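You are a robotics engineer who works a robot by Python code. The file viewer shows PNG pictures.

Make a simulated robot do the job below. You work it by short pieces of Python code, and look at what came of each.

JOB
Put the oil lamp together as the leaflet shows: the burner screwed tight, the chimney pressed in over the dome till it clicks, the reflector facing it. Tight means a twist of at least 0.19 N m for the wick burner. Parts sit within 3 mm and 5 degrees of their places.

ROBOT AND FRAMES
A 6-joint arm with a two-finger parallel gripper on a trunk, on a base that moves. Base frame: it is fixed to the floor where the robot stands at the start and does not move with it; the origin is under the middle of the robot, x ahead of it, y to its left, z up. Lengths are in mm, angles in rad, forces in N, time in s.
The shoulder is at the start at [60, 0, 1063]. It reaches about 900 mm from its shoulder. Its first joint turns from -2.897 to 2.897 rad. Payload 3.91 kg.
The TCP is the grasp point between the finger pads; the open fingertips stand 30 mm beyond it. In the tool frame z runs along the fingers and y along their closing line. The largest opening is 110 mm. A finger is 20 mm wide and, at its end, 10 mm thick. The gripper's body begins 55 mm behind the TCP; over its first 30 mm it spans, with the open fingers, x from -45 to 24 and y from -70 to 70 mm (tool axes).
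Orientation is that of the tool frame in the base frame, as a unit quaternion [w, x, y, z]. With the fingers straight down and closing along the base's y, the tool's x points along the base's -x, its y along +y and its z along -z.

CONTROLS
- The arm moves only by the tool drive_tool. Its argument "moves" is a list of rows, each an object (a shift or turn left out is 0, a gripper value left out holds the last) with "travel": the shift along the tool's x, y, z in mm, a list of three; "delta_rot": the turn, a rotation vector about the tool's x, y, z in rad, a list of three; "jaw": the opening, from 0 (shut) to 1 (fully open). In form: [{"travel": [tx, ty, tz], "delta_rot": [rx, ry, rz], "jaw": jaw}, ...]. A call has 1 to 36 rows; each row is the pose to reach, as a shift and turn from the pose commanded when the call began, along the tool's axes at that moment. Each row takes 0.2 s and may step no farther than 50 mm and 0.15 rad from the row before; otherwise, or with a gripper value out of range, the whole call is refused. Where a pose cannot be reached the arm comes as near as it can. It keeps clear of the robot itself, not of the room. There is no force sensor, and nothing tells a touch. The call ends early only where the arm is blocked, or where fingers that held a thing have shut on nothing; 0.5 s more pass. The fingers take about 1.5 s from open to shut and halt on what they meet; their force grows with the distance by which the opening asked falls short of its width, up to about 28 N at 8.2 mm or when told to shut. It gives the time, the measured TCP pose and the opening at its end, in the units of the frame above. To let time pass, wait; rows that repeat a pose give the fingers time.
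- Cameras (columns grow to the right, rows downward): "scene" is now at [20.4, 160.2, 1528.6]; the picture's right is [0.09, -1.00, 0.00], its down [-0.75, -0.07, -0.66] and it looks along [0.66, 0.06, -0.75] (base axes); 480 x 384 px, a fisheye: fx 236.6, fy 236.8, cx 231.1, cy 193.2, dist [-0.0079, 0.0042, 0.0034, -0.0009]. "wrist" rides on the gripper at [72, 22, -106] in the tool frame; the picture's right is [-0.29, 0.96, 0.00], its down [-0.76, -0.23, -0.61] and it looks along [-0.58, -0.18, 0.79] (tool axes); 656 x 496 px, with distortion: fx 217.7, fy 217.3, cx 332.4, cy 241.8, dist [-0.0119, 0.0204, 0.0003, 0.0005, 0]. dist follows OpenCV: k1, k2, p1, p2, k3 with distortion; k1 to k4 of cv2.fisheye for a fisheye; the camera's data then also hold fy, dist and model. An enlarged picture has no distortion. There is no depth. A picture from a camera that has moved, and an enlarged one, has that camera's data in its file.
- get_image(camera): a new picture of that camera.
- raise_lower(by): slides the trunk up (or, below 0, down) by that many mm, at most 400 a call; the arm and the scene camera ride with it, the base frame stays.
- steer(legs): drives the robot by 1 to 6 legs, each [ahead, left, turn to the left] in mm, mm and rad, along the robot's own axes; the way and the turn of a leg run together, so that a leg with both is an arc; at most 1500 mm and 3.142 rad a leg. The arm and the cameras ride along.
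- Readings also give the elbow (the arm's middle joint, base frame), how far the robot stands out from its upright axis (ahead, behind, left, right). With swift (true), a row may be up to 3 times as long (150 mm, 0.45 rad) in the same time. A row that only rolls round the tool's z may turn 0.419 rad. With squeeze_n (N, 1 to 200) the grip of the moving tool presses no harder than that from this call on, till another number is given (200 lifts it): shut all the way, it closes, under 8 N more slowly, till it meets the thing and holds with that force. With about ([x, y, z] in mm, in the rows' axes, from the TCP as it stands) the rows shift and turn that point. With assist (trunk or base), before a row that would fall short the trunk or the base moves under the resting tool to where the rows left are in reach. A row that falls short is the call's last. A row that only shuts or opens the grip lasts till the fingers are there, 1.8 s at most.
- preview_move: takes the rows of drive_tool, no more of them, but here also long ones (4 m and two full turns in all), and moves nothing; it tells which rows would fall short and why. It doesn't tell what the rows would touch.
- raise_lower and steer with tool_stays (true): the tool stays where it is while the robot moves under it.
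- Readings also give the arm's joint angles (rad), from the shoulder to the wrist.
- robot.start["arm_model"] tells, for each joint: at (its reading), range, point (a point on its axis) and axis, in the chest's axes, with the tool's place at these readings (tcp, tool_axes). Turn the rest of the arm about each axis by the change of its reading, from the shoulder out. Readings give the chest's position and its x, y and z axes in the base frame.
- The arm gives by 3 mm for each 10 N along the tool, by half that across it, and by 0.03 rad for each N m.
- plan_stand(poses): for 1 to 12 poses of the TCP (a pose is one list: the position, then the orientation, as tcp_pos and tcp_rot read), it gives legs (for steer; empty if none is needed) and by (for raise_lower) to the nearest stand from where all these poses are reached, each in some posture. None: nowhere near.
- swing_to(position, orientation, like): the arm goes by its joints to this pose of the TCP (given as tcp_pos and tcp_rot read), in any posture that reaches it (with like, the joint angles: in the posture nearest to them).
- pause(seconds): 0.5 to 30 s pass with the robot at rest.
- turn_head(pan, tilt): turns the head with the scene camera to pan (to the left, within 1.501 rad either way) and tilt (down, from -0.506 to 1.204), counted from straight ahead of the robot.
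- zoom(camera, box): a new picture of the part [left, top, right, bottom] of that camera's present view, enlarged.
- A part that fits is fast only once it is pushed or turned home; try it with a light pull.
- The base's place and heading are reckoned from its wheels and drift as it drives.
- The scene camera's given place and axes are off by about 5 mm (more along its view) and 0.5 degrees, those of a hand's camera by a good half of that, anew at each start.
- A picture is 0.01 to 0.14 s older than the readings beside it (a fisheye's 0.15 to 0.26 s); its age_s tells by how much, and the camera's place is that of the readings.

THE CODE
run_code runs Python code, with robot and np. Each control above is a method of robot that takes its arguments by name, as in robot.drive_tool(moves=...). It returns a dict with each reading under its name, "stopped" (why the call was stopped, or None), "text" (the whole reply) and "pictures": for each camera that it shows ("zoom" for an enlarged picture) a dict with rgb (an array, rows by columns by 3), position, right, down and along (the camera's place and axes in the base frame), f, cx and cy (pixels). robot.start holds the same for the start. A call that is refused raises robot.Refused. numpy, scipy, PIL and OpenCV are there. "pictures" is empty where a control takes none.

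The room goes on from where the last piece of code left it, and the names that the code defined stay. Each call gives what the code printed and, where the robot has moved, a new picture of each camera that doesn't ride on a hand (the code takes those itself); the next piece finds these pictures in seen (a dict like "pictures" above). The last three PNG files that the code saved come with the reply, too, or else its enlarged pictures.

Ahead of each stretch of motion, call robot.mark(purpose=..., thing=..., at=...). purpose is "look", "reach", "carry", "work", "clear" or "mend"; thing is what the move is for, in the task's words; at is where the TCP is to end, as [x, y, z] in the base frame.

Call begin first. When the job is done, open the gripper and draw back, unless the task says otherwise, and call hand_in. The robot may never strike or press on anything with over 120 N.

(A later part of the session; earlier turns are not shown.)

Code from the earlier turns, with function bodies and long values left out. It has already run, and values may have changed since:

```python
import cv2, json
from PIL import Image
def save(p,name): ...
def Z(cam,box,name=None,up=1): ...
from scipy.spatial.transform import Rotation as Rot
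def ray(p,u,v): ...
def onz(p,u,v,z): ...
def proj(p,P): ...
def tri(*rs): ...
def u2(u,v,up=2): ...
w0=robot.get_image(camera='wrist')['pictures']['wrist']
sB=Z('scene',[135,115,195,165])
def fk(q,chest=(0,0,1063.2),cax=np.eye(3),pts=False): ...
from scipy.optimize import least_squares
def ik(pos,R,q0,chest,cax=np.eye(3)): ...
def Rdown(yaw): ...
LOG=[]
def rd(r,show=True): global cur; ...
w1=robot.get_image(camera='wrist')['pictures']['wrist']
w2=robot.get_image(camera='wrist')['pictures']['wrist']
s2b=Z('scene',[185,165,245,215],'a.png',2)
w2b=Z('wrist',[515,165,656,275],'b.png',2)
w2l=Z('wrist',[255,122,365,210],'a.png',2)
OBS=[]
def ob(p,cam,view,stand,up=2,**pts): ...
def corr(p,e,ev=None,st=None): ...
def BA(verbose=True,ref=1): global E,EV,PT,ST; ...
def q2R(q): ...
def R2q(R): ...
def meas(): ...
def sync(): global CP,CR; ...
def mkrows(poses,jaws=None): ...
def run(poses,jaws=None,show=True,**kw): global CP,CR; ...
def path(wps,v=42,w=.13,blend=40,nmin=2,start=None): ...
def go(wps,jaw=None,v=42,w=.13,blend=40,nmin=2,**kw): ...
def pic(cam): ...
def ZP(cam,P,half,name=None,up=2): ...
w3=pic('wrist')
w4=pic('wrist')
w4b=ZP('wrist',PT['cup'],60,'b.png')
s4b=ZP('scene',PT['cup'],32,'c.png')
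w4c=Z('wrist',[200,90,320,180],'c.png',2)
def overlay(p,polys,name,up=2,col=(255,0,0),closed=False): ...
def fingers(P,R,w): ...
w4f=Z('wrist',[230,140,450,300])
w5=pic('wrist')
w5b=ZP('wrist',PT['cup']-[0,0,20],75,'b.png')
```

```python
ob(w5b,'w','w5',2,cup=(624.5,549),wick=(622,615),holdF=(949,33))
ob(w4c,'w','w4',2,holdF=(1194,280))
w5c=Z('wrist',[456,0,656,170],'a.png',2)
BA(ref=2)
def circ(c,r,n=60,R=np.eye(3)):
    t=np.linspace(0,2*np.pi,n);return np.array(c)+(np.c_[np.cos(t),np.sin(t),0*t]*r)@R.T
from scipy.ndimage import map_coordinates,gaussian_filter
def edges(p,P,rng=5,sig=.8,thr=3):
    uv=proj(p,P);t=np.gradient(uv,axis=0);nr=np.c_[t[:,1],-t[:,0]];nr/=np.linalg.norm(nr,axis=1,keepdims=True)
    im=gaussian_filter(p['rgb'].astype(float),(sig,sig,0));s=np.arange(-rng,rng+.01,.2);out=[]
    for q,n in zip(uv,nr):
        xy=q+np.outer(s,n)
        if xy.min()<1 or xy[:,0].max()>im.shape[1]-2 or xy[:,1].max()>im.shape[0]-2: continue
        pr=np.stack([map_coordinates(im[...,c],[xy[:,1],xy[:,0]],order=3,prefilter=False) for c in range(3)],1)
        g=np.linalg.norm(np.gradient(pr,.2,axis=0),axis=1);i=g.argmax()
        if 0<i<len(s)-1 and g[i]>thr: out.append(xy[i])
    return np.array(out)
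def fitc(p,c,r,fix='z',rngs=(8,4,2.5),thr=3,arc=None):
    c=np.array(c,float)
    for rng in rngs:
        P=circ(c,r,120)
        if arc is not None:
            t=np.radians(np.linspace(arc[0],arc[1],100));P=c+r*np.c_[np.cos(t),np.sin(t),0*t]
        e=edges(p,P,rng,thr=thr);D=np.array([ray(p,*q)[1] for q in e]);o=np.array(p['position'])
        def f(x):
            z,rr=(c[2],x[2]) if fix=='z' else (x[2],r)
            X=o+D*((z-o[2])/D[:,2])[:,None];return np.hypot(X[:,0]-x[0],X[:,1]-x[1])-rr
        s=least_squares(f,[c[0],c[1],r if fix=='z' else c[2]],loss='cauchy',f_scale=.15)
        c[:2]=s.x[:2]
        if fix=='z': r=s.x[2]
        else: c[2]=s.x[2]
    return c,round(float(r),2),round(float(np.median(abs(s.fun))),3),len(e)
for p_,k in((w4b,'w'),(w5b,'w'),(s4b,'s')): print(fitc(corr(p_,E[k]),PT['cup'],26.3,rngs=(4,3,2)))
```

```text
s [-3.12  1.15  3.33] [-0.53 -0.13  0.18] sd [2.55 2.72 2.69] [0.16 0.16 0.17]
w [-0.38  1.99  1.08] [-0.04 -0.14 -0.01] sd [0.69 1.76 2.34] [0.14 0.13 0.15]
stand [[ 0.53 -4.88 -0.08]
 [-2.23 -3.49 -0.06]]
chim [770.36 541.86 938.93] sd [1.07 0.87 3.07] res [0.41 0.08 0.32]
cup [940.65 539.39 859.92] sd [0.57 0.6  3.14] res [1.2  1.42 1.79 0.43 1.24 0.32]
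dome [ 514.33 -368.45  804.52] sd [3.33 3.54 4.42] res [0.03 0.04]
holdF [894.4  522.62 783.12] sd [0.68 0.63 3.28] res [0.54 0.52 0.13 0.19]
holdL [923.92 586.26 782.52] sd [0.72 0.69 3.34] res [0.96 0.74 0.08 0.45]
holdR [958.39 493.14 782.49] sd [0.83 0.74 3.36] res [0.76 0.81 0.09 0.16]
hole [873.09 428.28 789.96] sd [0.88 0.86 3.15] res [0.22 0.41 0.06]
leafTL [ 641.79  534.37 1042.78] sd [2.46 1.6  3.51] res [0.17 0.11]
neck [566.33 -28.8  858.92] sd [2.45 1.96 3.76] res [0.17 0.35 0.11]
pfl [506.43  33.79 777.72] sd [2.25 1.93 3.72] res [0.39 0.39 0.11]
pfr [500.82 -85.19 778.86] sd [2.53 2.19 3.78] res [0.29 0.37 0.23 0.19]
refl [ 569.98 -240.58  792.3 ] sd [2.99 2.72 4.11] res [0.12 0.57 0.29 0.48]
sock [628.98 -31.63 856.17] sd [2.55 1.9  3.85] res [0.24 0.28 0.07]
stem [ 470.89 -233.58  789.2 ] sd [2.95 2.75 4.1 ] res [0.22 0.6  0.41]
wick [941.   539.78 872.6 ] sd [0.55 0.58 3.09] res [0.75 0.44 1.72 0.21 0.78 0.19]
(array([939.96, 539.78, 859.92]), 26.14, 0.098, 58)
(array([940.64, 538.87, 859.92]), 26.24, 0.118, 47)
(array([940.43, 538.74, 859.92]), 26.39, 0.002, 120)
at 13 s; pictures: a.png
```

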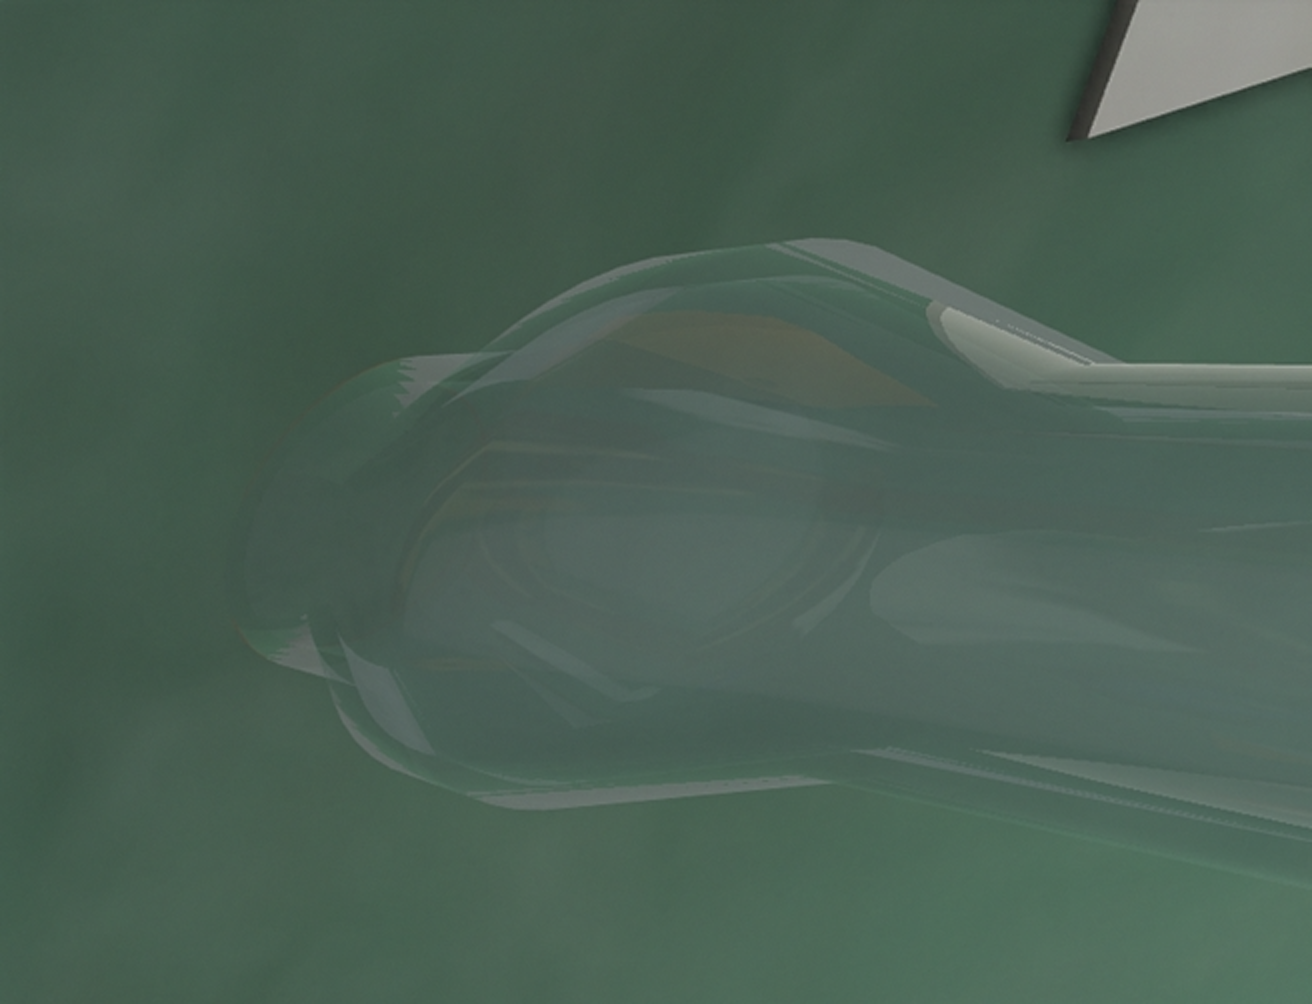

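```python
def setob(name,p,cam,view,stand,uv):
    OBS[:]=[o for o in OBS if not(o[0]==name and o[3]==view)];OBS.append((name,p,cam,view,stand,uv[0],uv[1]))
for p_,k,vw,nm in((w4b,'w','w4','a.png'),(w5b,'w','w5','b.png'),(s4b,'s','s4','c.png')):
    pc=corr(p_,E[k]);o=[o for o in OBS if o[0]=='cup' and o[3]==vw][0]
    c,r_,m,n=fitc(pc,onz(pc,o[5],o[6],862),26.6,rngs=(9,4,2) if k=='w' else (2,2),thr=1.5);print(c,r_,m,n)
    setob('cup',p_,k,vw,2,proj(pc,c)[0])
    overlay(pc,[circ(c,r_),circ(c-[0,0,17],r_),c[None],(c+[0,0,10])[None]],nm)
BA(ref=2)
```

```text
[939.34 540.19 862.  ] 25.89 0.113 57
[940.03 537.84 862.  ] 26.21 0.131 57
[938.51 538.97 862.  ] 26.31 0.005 120
s [-3.18  1.12  3.51] [-0.55 -0.13  0.18] sd [2.56 2.73 2.7 ] [0.16 0.16 0.17]
w [-0.25  2.14  1.24] [-0.01 -0.16 -0.02] sd [0.7  1.77 2.35] [0.14 0.13 0.15]
stand [[ 0.57 -4.93 -0.07]
 [-2.29 -3.53 -0.06]]
chim [770.27 541.87 938.65] sd [1.08 0.88 3.09] res [0.42 0.09 0.35]
cup [940.43 539.45 859.03] sd [0.58 0.61 3.18] res [1.63 1.89 2.22 0.64 0.41 2.13]
dome [ 514.18 -368.28  804.61] sd [3.34 3.55 4.44] res [0.04 0.06]
holdF [894.37 522.7  782.81] sd [0.69 0.64 3.31] res [0.62 0.64 0.16 0.24]
holdL [924.01 586.37 781.95] sd [0.73 0.7  3.37] res [1.   0.69 0.09 0.57]
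holdR [958.52 493.11 781.9 ] sd [0.84 0.75 3.4 ] res [0.88 0.84 0.1  0.07]
hole [873.08 428.21 789.54] sd [0.88 0.87 3.18] res [0.3  0.49 0.07]
leafTL [ 641.83  534.43 1042.38] sd [2.48 1.61 3.54] res [0.17 0.11]
neck [566.24 -28.79 858.8 ] sd [2.45 1.96 3.78] res [0.17 0.34 0.11]
pfl [506.29  33.79 777.66] sd [2.26 1.94 3.73] res [0.41 0.4  0.11]
pfr [500.69 -85.18 778.82] sd [2.54 2.19 3.79] res [0.3  0.37 0.24 0.2 ]
refl [ 569.83 -240.5   792.29] sd [2.99 2.73 4.12] res [0.13 0.58 0.28 0.49]
sock [628.88 -31.61 856.04] sd [2.56 1.91 3.87] res [0.23 0.27 0.07]
stem [ 470.76 -233.51  789.27] sd [2.95 2.75 4.12] res [0.22 0.61 0.41]
wick [940.99 539.88 872.5 ] sd [0.56 0.58 3.11] res [1.05 0.68 2.02 0.27 1.05 0.21]
at 13 s; pictures: a.png, b.png, c.png
```

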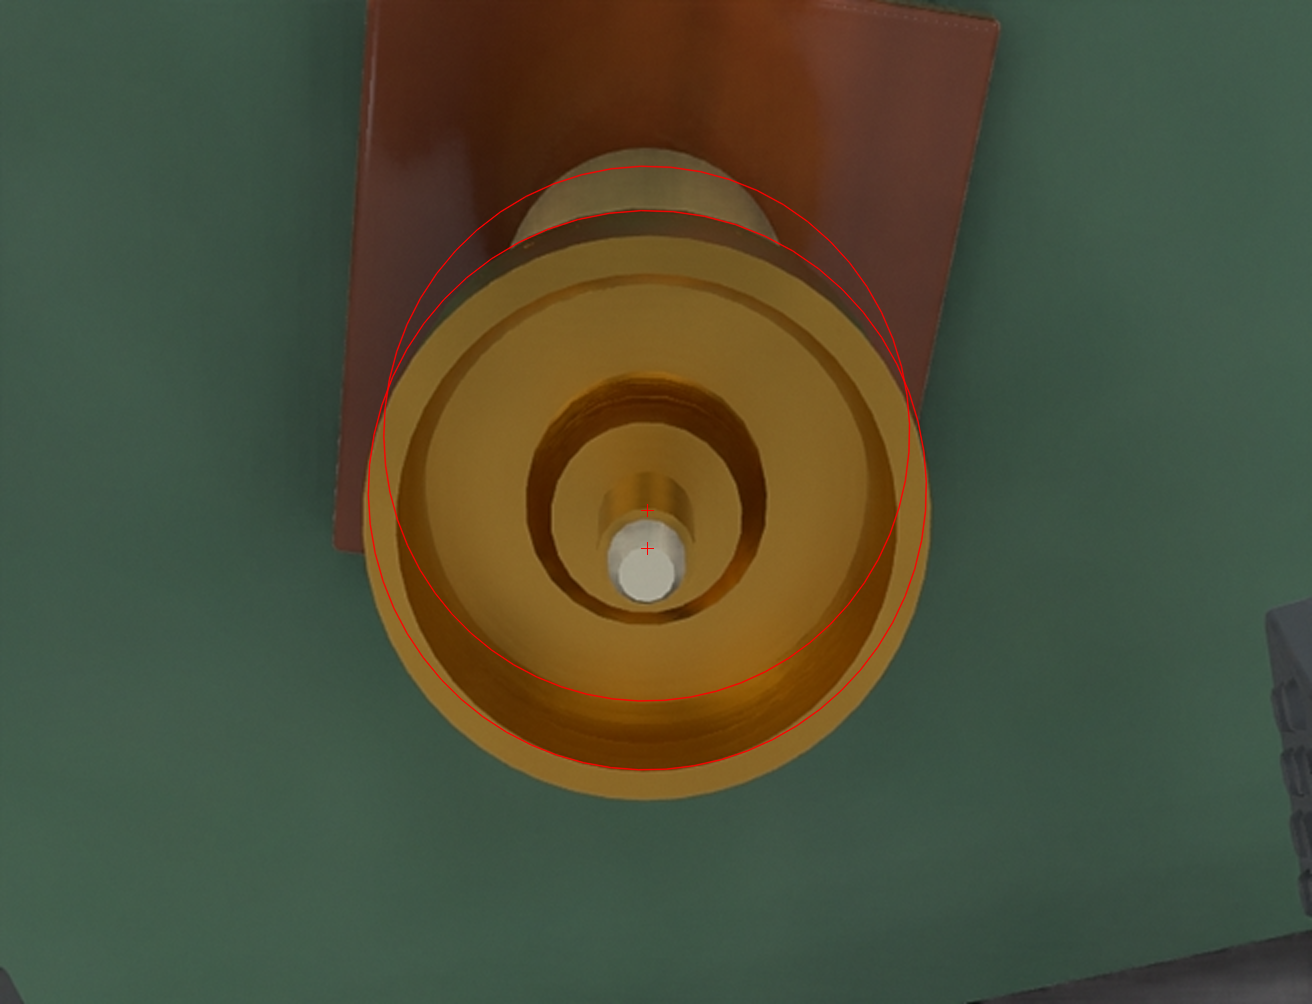

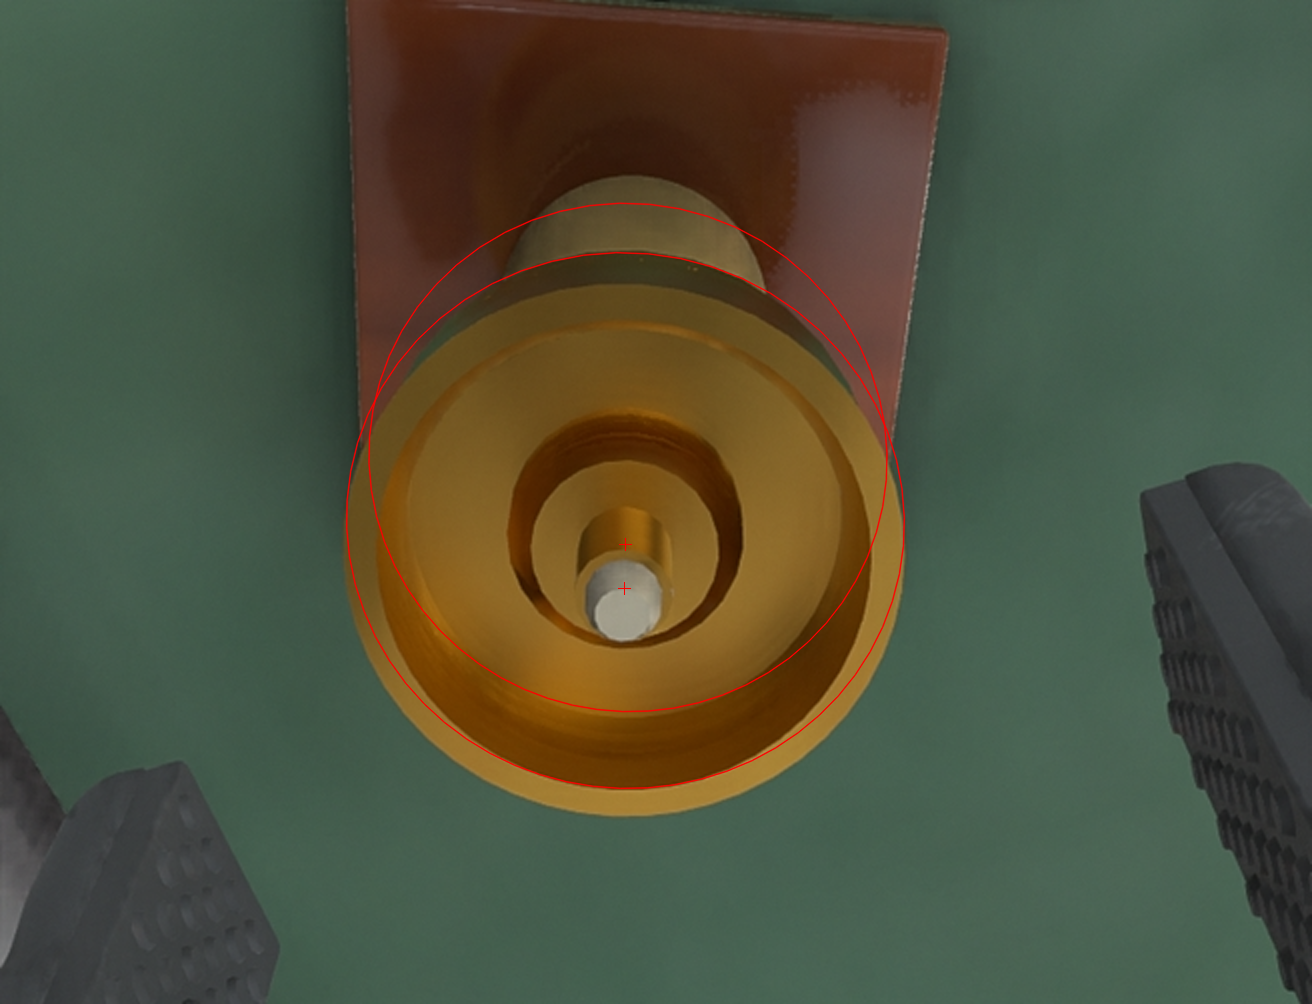

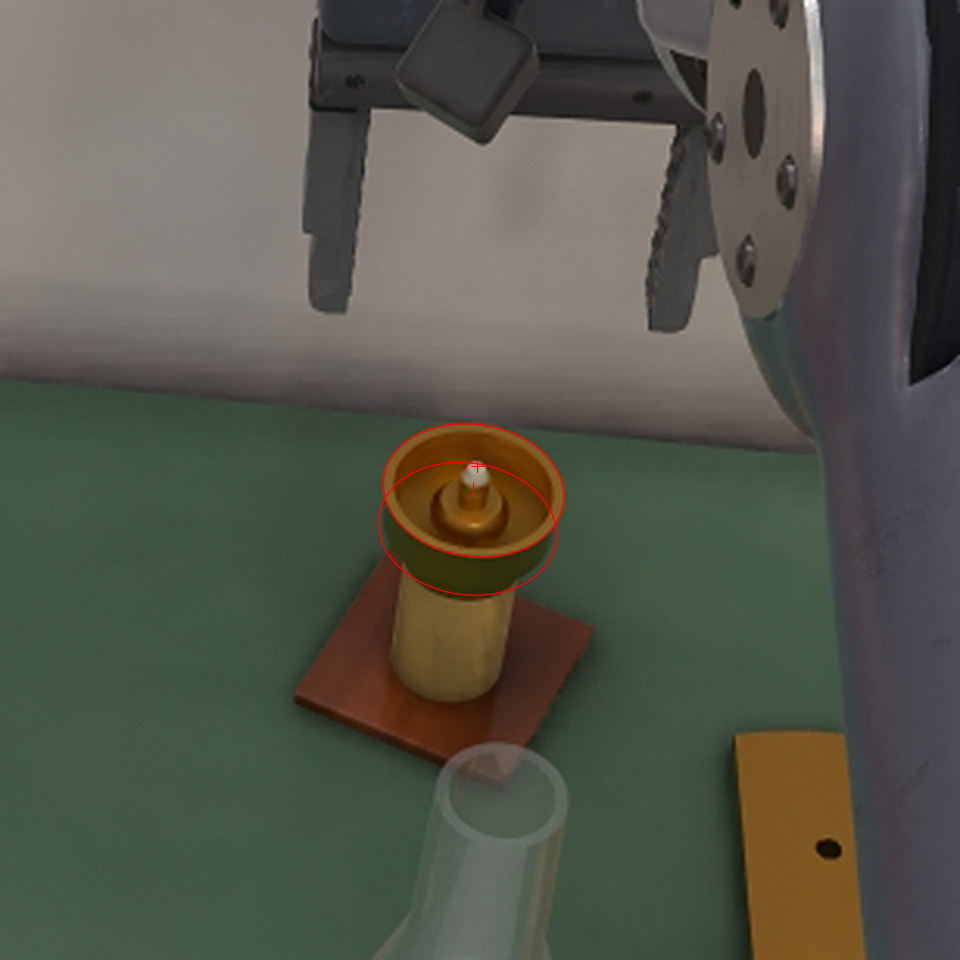

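```python
def fitm(p,pts,z,refine=(2,1.5),r=None,thr=1.5):
    rs=[ray(p,*u2(*q)) for q in pts];o=rs[0][0];D=np.array([d for _,d in rs])
    X=o+D*((z-o[2])/D[:,2])[:,None];m=X.mean(0)
    def f(x):
        zz,rr=(z,x[2]) if r is None else (x[2],r)
        X=o+D*((zz-o[2])/D[:,2])[:,None];return np.hypot(X[:,0]-x[0],X[:,1]-x[1])-rr
    s=least_squares(f,[m[0],m[1],np.linalg.norm(X[0]-m) if r is None else z])
    c=np.array([s.x[0],s.x[1],z if r is None else s.x[2]]);rr=s.x[2] if r is None else r
    if refine: return fitc(p,c,rr,fix='z' if r is None else 'r',rngs=refine,thr=thr)
    return c,rr,np.abs(s.fun).max(),len(pts)
def obc(name,p,cam,view,stand,pts,z,**kw):
    pc=corr(p,E[cam]);res=fitm(pc,pts,z,**kw);print(name,view,res);setob(name,p,cam,view,stand,proj(pc,res[0])[0]);return res
obc('cup',w4b,'w','w4',2,[(363,515),(931,515),(647,236),(647,800)],863)
obc('cup',w5b,'w','w5',2,[(344,545),(905,555),(622,283),(630,816)],863)
obc('cup',w2b,'w','w2',1,[(439,785),(661,703),(612,671),(490,814),(600,779)],863)
obc('cup',s2b,'s','s2',1,[(365,315),(548,310),(460,248),(452,378)],863)
obc('cup',sB,'s','s0',0,[(524,458),(680,445),(612,404),(592,498)],863)
obc('chim',w2b,'w','w2',1,[(1053,397),(1261,307),(1225,281),(1092,423),(1190,388)],940,thr=.7)
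obc('neck',w2l,'w','w2',1,[(558,568),(712,573),(633,495),(638,647)],859)
BA(ref=2)
```

```text
cup w4 (array([941.59, 539.54, 863.  ]), 26.38, 0.019, 120)
cup w5 (array([941.02, 540.22, 863.  ]), 26.42, 0.022, 120)
cup w2 (array([938.49, 540.15, 863.  ]), 26.12, 0.086, 120)
cup s2 (array([943.63, 546.93, 863.  ]), 26.27, 0.046, 120)
cup s0 (array([938.75, 543.62, 863.  ]), 26.22, 0.095, 120)
chim w2 (array([769.14, 541.88, 940.  ]), 15.97, 0.057, 115)
neck w2 (array([567.41, -25.53, 859.  ]), 13.95, 0.035, 120)
s [-2.54  1.    3.25] [-0.48 -0.14  0.19] sd [2.52 2.7  2.66] [0.15 0.16 0.17]
w [-0.38  1.36  0.32] [-0.23 -0.14 -0.02] sd [0.68 1.73 2.3 ] [0.14 0.13 0.15]
stand [[ 0.8  -4.43 -0.07]
 [-2.2  -3.27 -0.04]]
chim [770.46 541.69 940.33] sd [1.06 0.87 2.99] res [0.45 0.3  0.09]
cup [940.85 539.49 864.08] sd [0.56 0.58 3.04] res [0.12 0.02 0.01 0.07 0.16 0.3 ]
dome [ 515.27 -368.17  805.49] sd [3.31 3.53 4.38] res [0. 0.]
holdF [894.43 522.43 784.63] sd [0.68 0.63 3.19] res [0.37 0.3  0.05 0.1 ]
holdL [923.61 585.93 784.77] sd [0.72 0.69 3.25] res [0.88 0.79 0.07 0.42]
holdR [958.1  493.24 784.52] sd [0.83 0.74 3.28] res [0.5  0.66 0.04 0.3 ]
hole [873.21 428.5  791.5 ] sd [0.87 0.85 3.08] res [0.1  0.18 0.01]
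leafTL [ 641.79  534.1  1044.17] sd [2.43 1.58 3.44] res [0.14 0.09]
neck [567.04 -28.57 859.91] sd [2.44 1.94 3.72] res [0.19 0.35 0.12]
pfl [507.16  34.07 778.88] sd [2.24 1.92 3.67] res [0.4  0.39 0.11]
pfr [501.6  -84.83 779.88] sd [2.52 2.17 3.73] res [0.23 0.34 0.21 0.15]
refl [ 570.84 -240.18  793.42] sd [2.97 2.71 4.06] res [0.06 0.46 0.27 0.38]
sock [629.43 -31.2  857.49] sd [2.54 1.89 3.81] res [0.25 0.28 0.07]
stem [ 471.78 -233.23  790.02] sd [2.93 2.73 4.06] res [0.23 0.57 0.43]
wick [940.87 539.55 873.14] sd [0.55 0.57 3.01] res [0.66 0.49 0.49 0.05 0.17 0.02]
at 13 s; pictures: none, as the robot has not moved
```

```python
robot.mark(purpose='reach',thing='wick burner',at=[941,540,877])
ps=path([((940.5,540.3,876.5),Rdown(1.5))],v=16)
run(ps+[ps[-1]],[66]*len(ps)+[0])
w6b=ZP('wrist',PT['cup'],85,'a.png')
s6b=ZP('scene',PT['cup'],32,'b.png')
```

```text
{'stopped': None, 't': 15.0, 'tcp_pos': [941.1, 538.5, 877.0], 'tcp_rot': [-0.001, -0.681, 0.733, 0.0], 'grip_width': 51.0, 'joint angles': [-0.12, 1.389, 0.0, 0.567, -0.002, 1.185, -1.374], 'chest position': [234.2, 458.0, 1141.9], 'robot x, y, heading': [231.6, 461.6, 0.004]}
  meas-cmd [ 0.6 -1.8  0.5] [-0.08  0.08 -0.16]
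at 15 s; pictures: scene, a.png, b.png
```

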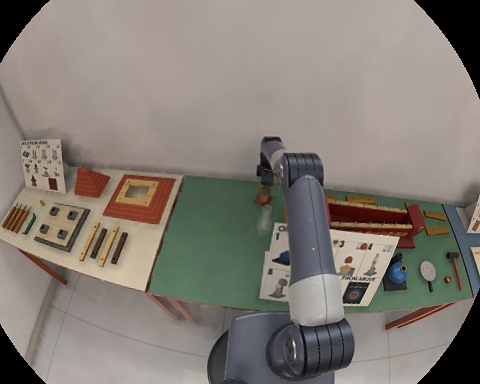

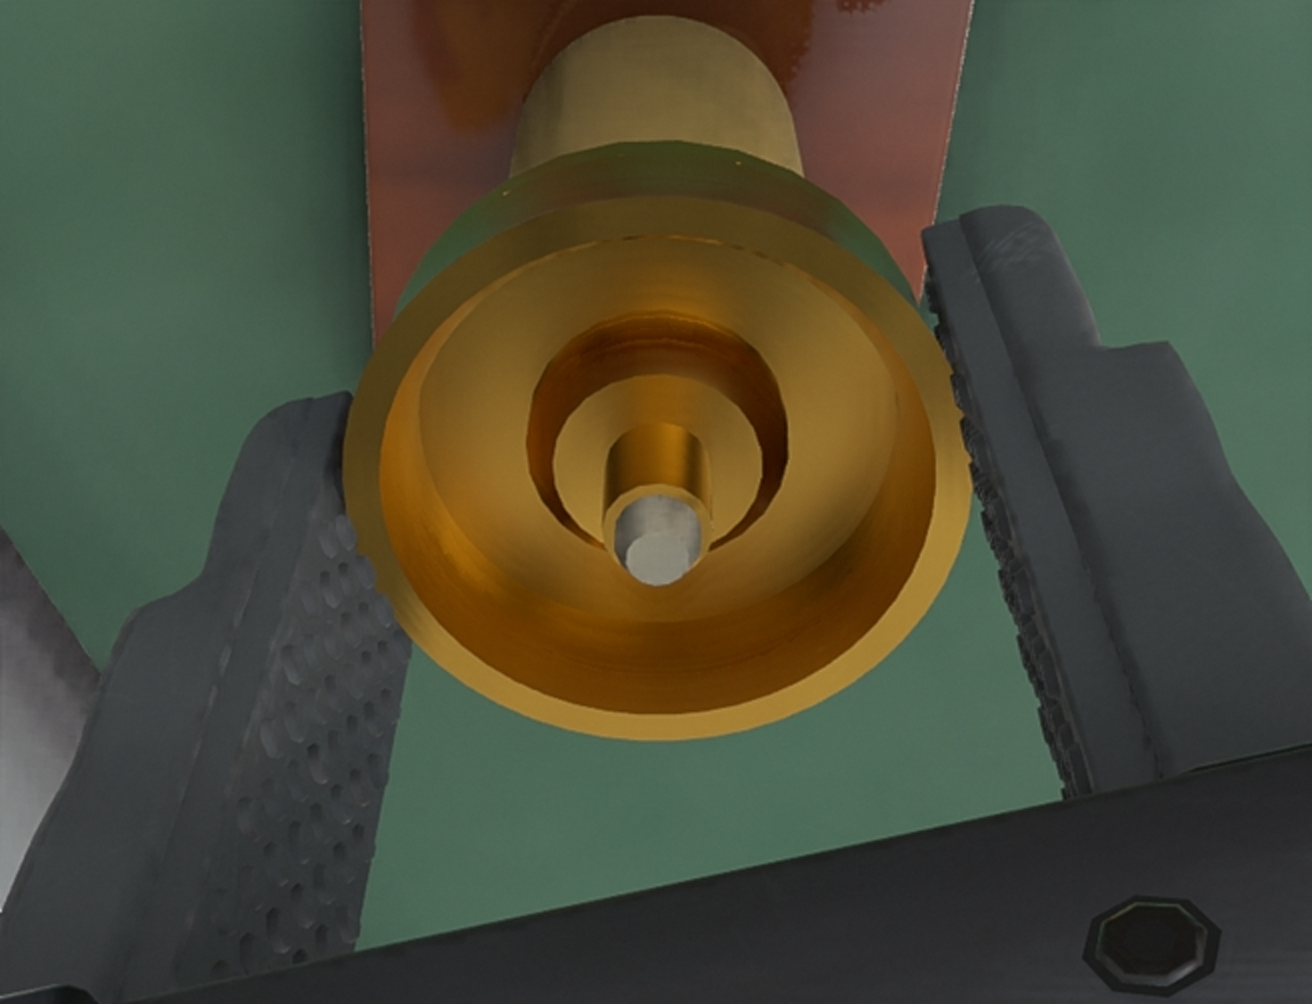

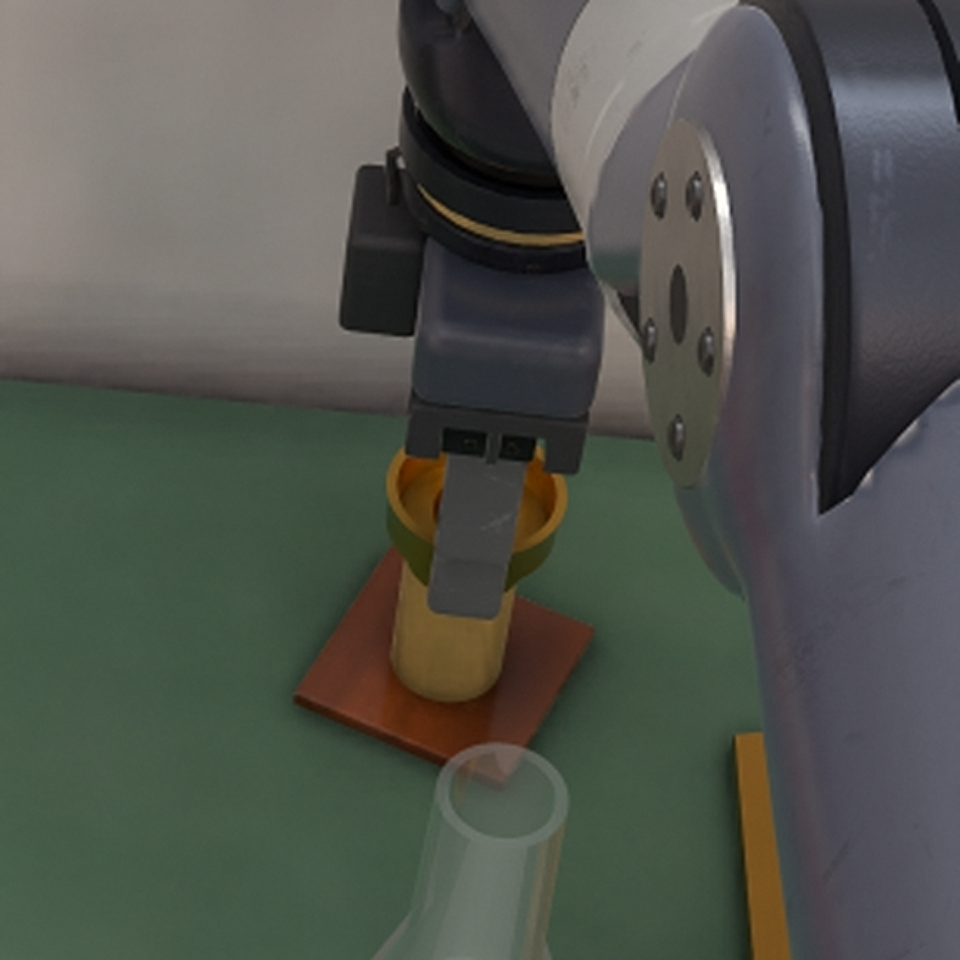

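```python
def intool(p,P):
    T=np.array(p['rd']['tcp_pos']);R=q2R(p['rd']['tcp_rot']);return R.T@(np.array(P)-T)
res=fitm(corr(w6b,E['w']),[(343,465),(972,465),(657,196),(657,741)],864,r=26.35);print(res,intool(w6b,res[0]))
robot.mark(purpose='carry',thing='wick burner',at=[739,533,1200])
ps=path([((940.5,540.8,985),Rdown(1.5)),((915,540,1090),Rdown(1.9)),((739,533,1200),Rdown(3.0))],v=40,w=.14,blend=25)
print(len(ps));run(ps)
w7=pic('wrist');save(w7,'a.png')
s7b=ZP('scene',CP-[0,0,45],40,'b.png')
```

```text
(array([941.05, 539.7 , 862.96]), 26.35, 0.024, 110) [-1.21  0.11 14.04]
15
{'stopped': None, 't': 18.6, 'tcp_pos': [741.8, 534.1, 1201.9], 'tcp_rot': [0.0, 0.998, -0.07, -0.003], 'grip_width': 51.0, 'joint angles': [-0.162, 0.436, 0.0, 1.279, 0.002, 1.431, -2.834], 'chest position': [233.3, 457.5, 1142.4], 'robot x, y, heading': [231.6, 461.6, 0.004]}
  meas-cmd [2.8 1.1 1.9] [0.02 0.34 0.09]
at 19 s; pictures: scene, a.png, b.png
```

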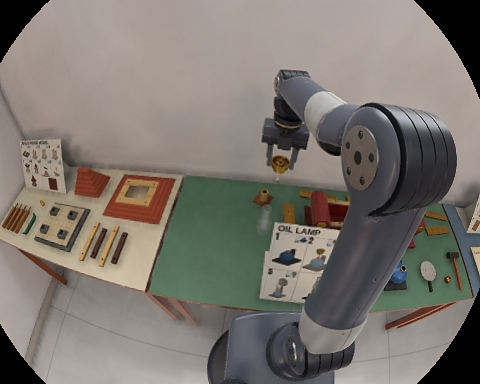

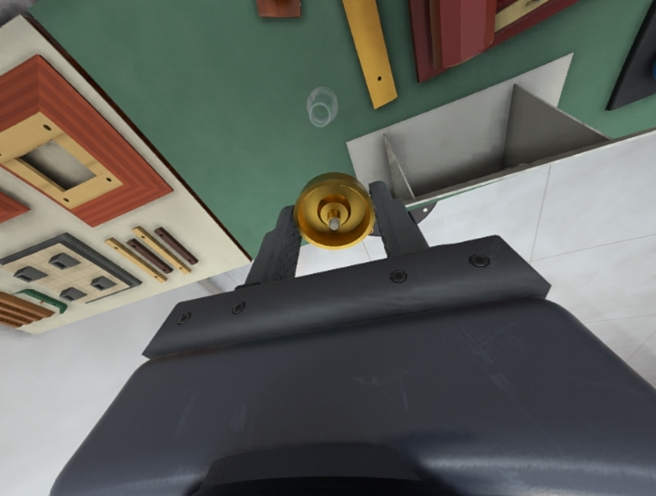

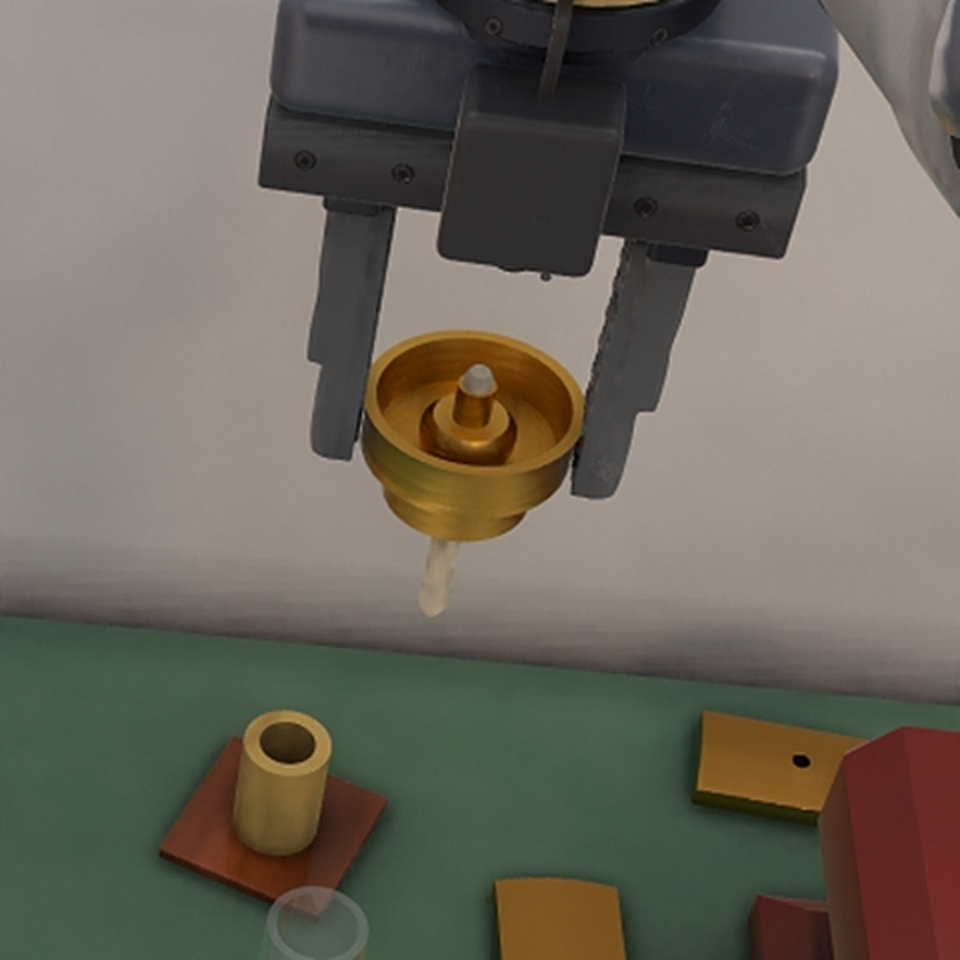

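```python
w7b=ZP('wrist',meas()[0]-[0,0,14],85)
res=fitm(corr(w7b,E['w']),[(343,465),(972,465),(657,196),(657,741)],1188,r=26.35,refine=None)
T,R=meas();res=fitc(corr(w7b,E['w']),T+R@[-1.2,.1,14],26.35,fix='r',rngs=(3,2),thr=1.5);print(res,intool(w7b,res[0]))
setob('cup7',w7b,'w','w7',2,proj(corr(w7b,E['w']),res[0])[0])
obc('cup7',s7b,'s','s7',2,[(363,392),(586,415),(470,330),(480,478)],1188)
w7c=Z('wrist',[250,0,420,135],'a.png',2)
pc=corr(s7b,E['s']);c=res[0]
overlay(pc,[circ(c,26.35),circ(c-[0,0,15],25.7),circ(c-[0,0,29],18),(c-[0,0,72])[None]],'b.png')
print(onz(corr(w7,E['w']),346,143,780),onz(corr(w7,E['w']),573,53,780))
```

```text
(array([ 740.69,  534.39, 1187.68]), 26.35, 0.088, 25) [-1.05 -0.14 14.23]
cup7 s7 (array([ 737.84,  531.98, 1188.  ]), 26.12, 0.089, 118)
[683.14 528.42 780.  ] [643.39 107.42 780.  ]
at 19 s; pictures: a.png, b.png
```

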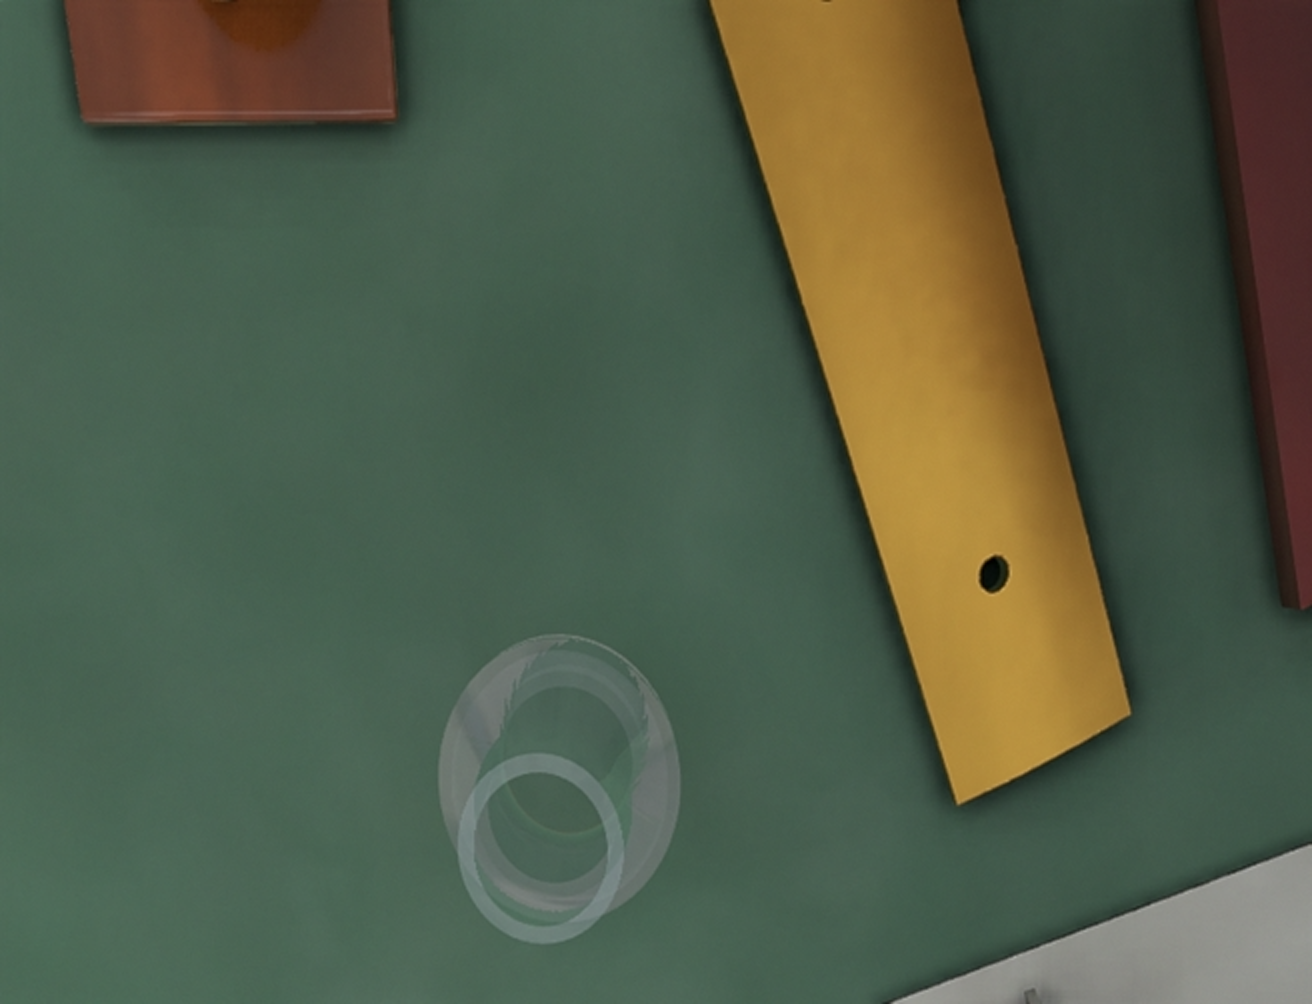

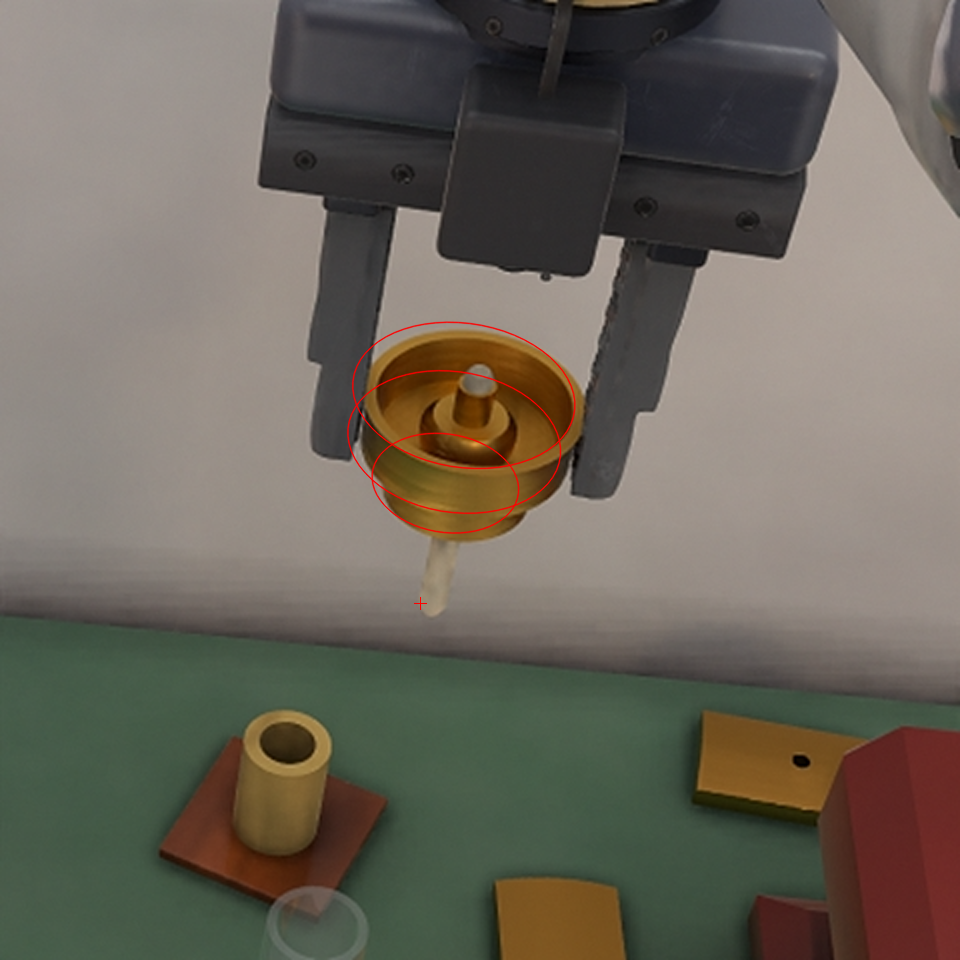

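```python
pc=corr(w7b,E['w']);overlay(pc,[circ(res[0],26.35)],'a.png')
print(w7b['f'],w7b['cx'],w7b['cy'],w6b['f'],w6b['cx'],w6b['cy'])
def camtool(p):
    T=np.array(p['rd']['tcp_pos']);R=q2R(p['rd']['tcp_rot'])
    return R.T@(p['position']-T),R.T@np.array([p['right'],p['down'],p['along']]).T
for p_ in (w4b,w5b,w6b,w7b): a,b=camtool(p_);print(a,np.degrees(Rot.from_matrix(b).as_rotvec()))
```

```text
836.7 322.0 338.8 836.7 322.0 338.8
[  71.91   22.17 -106.74] [-25.87 -34.69 102.53]
[  71.72   22.16 -106.3 ] [-25.79 -34.79 102.46]
[  70.85   21.91 -106.07] [-25.61 -34.8  102.49]
[  71.93   21.93 -105.82] [-25.63 -34.65 102.74]
at 19 s; pictures: a.png
```

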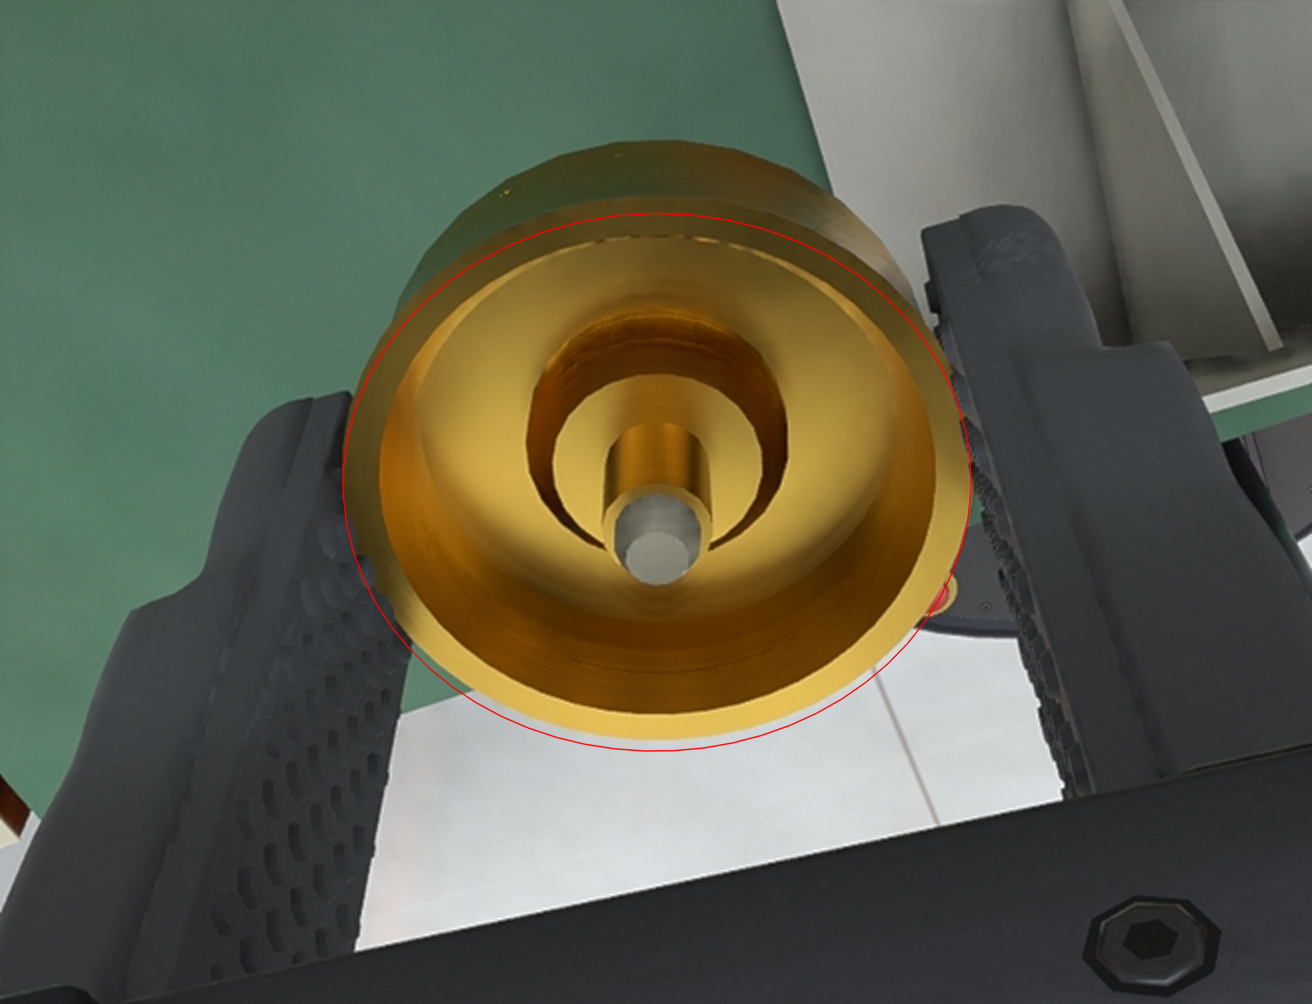

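```python
w0['rd']={k:robot.start[k] for k in('tcp_pos','tcp_rot')};w1['rd']=LOG[0];w2['rd']=LOG[1]
WP=[w0,w1,w2,w3,w4b,w5b,w6b,w7b]
def mount():
    global Cm,Pm
    ct=[camtool(p_) for p_ in WP];Pm=np.mean([a for a,b in ct],0);Cm=Rot.from_matrix([b for a,b in ct]).mean().as_matrix()
mount();print(Pm,np.round(Cm.T*1000))
def tcpc(p):
    C=Rot.from_matrix(np.array([p['right'],p['down'],p['along']]).T).as_matrix();R=C@Cm.T;return np.array(p['position'])-R@Pm,R
def intool(p,P): T,R=tcpc(p);return R.T@(np.array(P)-T)
res=obc('cup7',w7b,'w','w7',2,[(343,465),(972,465),(657,196),(657,741)],1188,r=26.35);print(intool(w7b,res[0]))
obc('chim',w7c,'w','w7',2,[(458,845),(624,850),(540,754),(542,944)],940,thr=.7)
ob(w7c,'w','w7',2,holdL=(83,122),holdF=(395,118))
BA(ref=2)
res=fitm(corr(w7b,E['w']),[(343,465),(972,465),(657,196),(657,741)],1188,r=26.35);print('in hand',intool(w7b,res[0]))
robot.mark(purpose='carry',thing='wick burner',at=[567,-28,975])
rd(robot.steer(legs=[[-176,-560,0]]));sync()
w8=pic('wrist');WP.append(w8);save(w8,'a.png')
w8l=ZP('wrist',PT['neck']+[15,0,-20],60,'b.png')
s8l=ZP('scene',PT['neck']+[10,0,-25],32,'c.png')
```

```text
[  72.11   21.88 -106.34] [[-290.  957.    0.]
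 [-760. -230. -608.]
 [-582. -176.  794.]]
cup7 w7 (array([ 741.87,  533.76, 1187.62]), 26.35, 0.028, 108)
[ 0.05  0.39 13.59]
chim w7 (array([773.49, 540.79, 940.  ]), 16.01, 0.037, 120)
s [-3.84  1.14  3.97] [-0.4  -0.12  0.08] sd [2.02 2.57 2.52] [0.14 0.15 0.15]
w [-0.5   1.68  0.53] [-0.39 -0.09 -0.12] sd [0.6  1.71 2.23] [0.11 0.12 0.12]
stand [[ 1.4  -5.56 -0.05]
 [-1.29 -3.32 -0.03]]
chim [771.55 541.78 940.66] sd [0.49 0.48 2.87] res [0.58 0.29 0.14 0.07]
cup [941.37 539.54 865.21] sd [0.48 0.48 2.94] res [0.2  0.02 0.   0.19 0.21 0.28]
cup7 [ 740.45  534.31 1187.28] sd [0.91 0.61 2.89] res [0.21 0.01]
dome [ 518.86 -369.59  805.2 ] sd [2.86 3.36 4.22] res [0.04 0.06]
holdF [895.39 522.52 786.03] sd [0.47 0.46 3.06] res [0.55 0.4  0.09 0.11 0.15]
holdL [924.34 585.73 785.89] sd [0.57 0.56 3.13] res [0.83 0.82 0.07 0.53 0.1 ]
holdR [959.02 493.34 785.51] sd [0.71 0.6  3.19] res [0.38 0.57 0.03 0.4 ]
hole [874.44 428.61 792.33] sd [0.61 0.66 3.05] res [0.26 0.2  0.01]
leafTL [ 643.4   534.59 1043.67] sd [2.21 1.36 3.36] res [0.18 0.12]
neck [569.69 -28.98 859.86] sd [2.06 1.79 3.66] res [0.21 0.4  0.14]
pfl [509.78  33.52 778.61] sd [1.83 1.72 3.62] res [0.35 0.43 0.11]
pfr [504.45 -85.55 779.56] sd [2.1  1.96 3.66] res [0.16 0.29 0.16 0.11]
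refl [ 574.13 -241.05  793.38] sd [2.55 2.53 3.94] res [0.04 0.41 0.32 0.5 ]
sock [632.16 -31.49 857.57] sd [2.18 1.74 3.74] res [0.25 0.28 0.07]
stem [ 474.98 -234.37  789.53] sd [2.49 2.54 3.95] res [0.23 0.48 0.44]
wick [941.38 539.59 874.21] sd [0.48 0.48 2.92] res [0.63 0.59 0.35 0.04 0.32 0.01]
in hand [-0.59  0.18 13.25]
{'stopped': None, 't': 22.0, 'tcp_pos': [569.0, -26.5, 1200.1], 'tcp_rot': [0.0, 0.998, -0.067, -0.002], 'grip_width': 51.0, 'joint angles': [-0.161, 0.436, 0.0, 1.278, 0.002, 1.429, -2.834], 'chest position': [61.8, -107.0, 1143.2], 'robot x, y, heading': [64.5, -109.1, 0.013]}
at 22 s; pictures: scene, a.png, b.png, c.png
```

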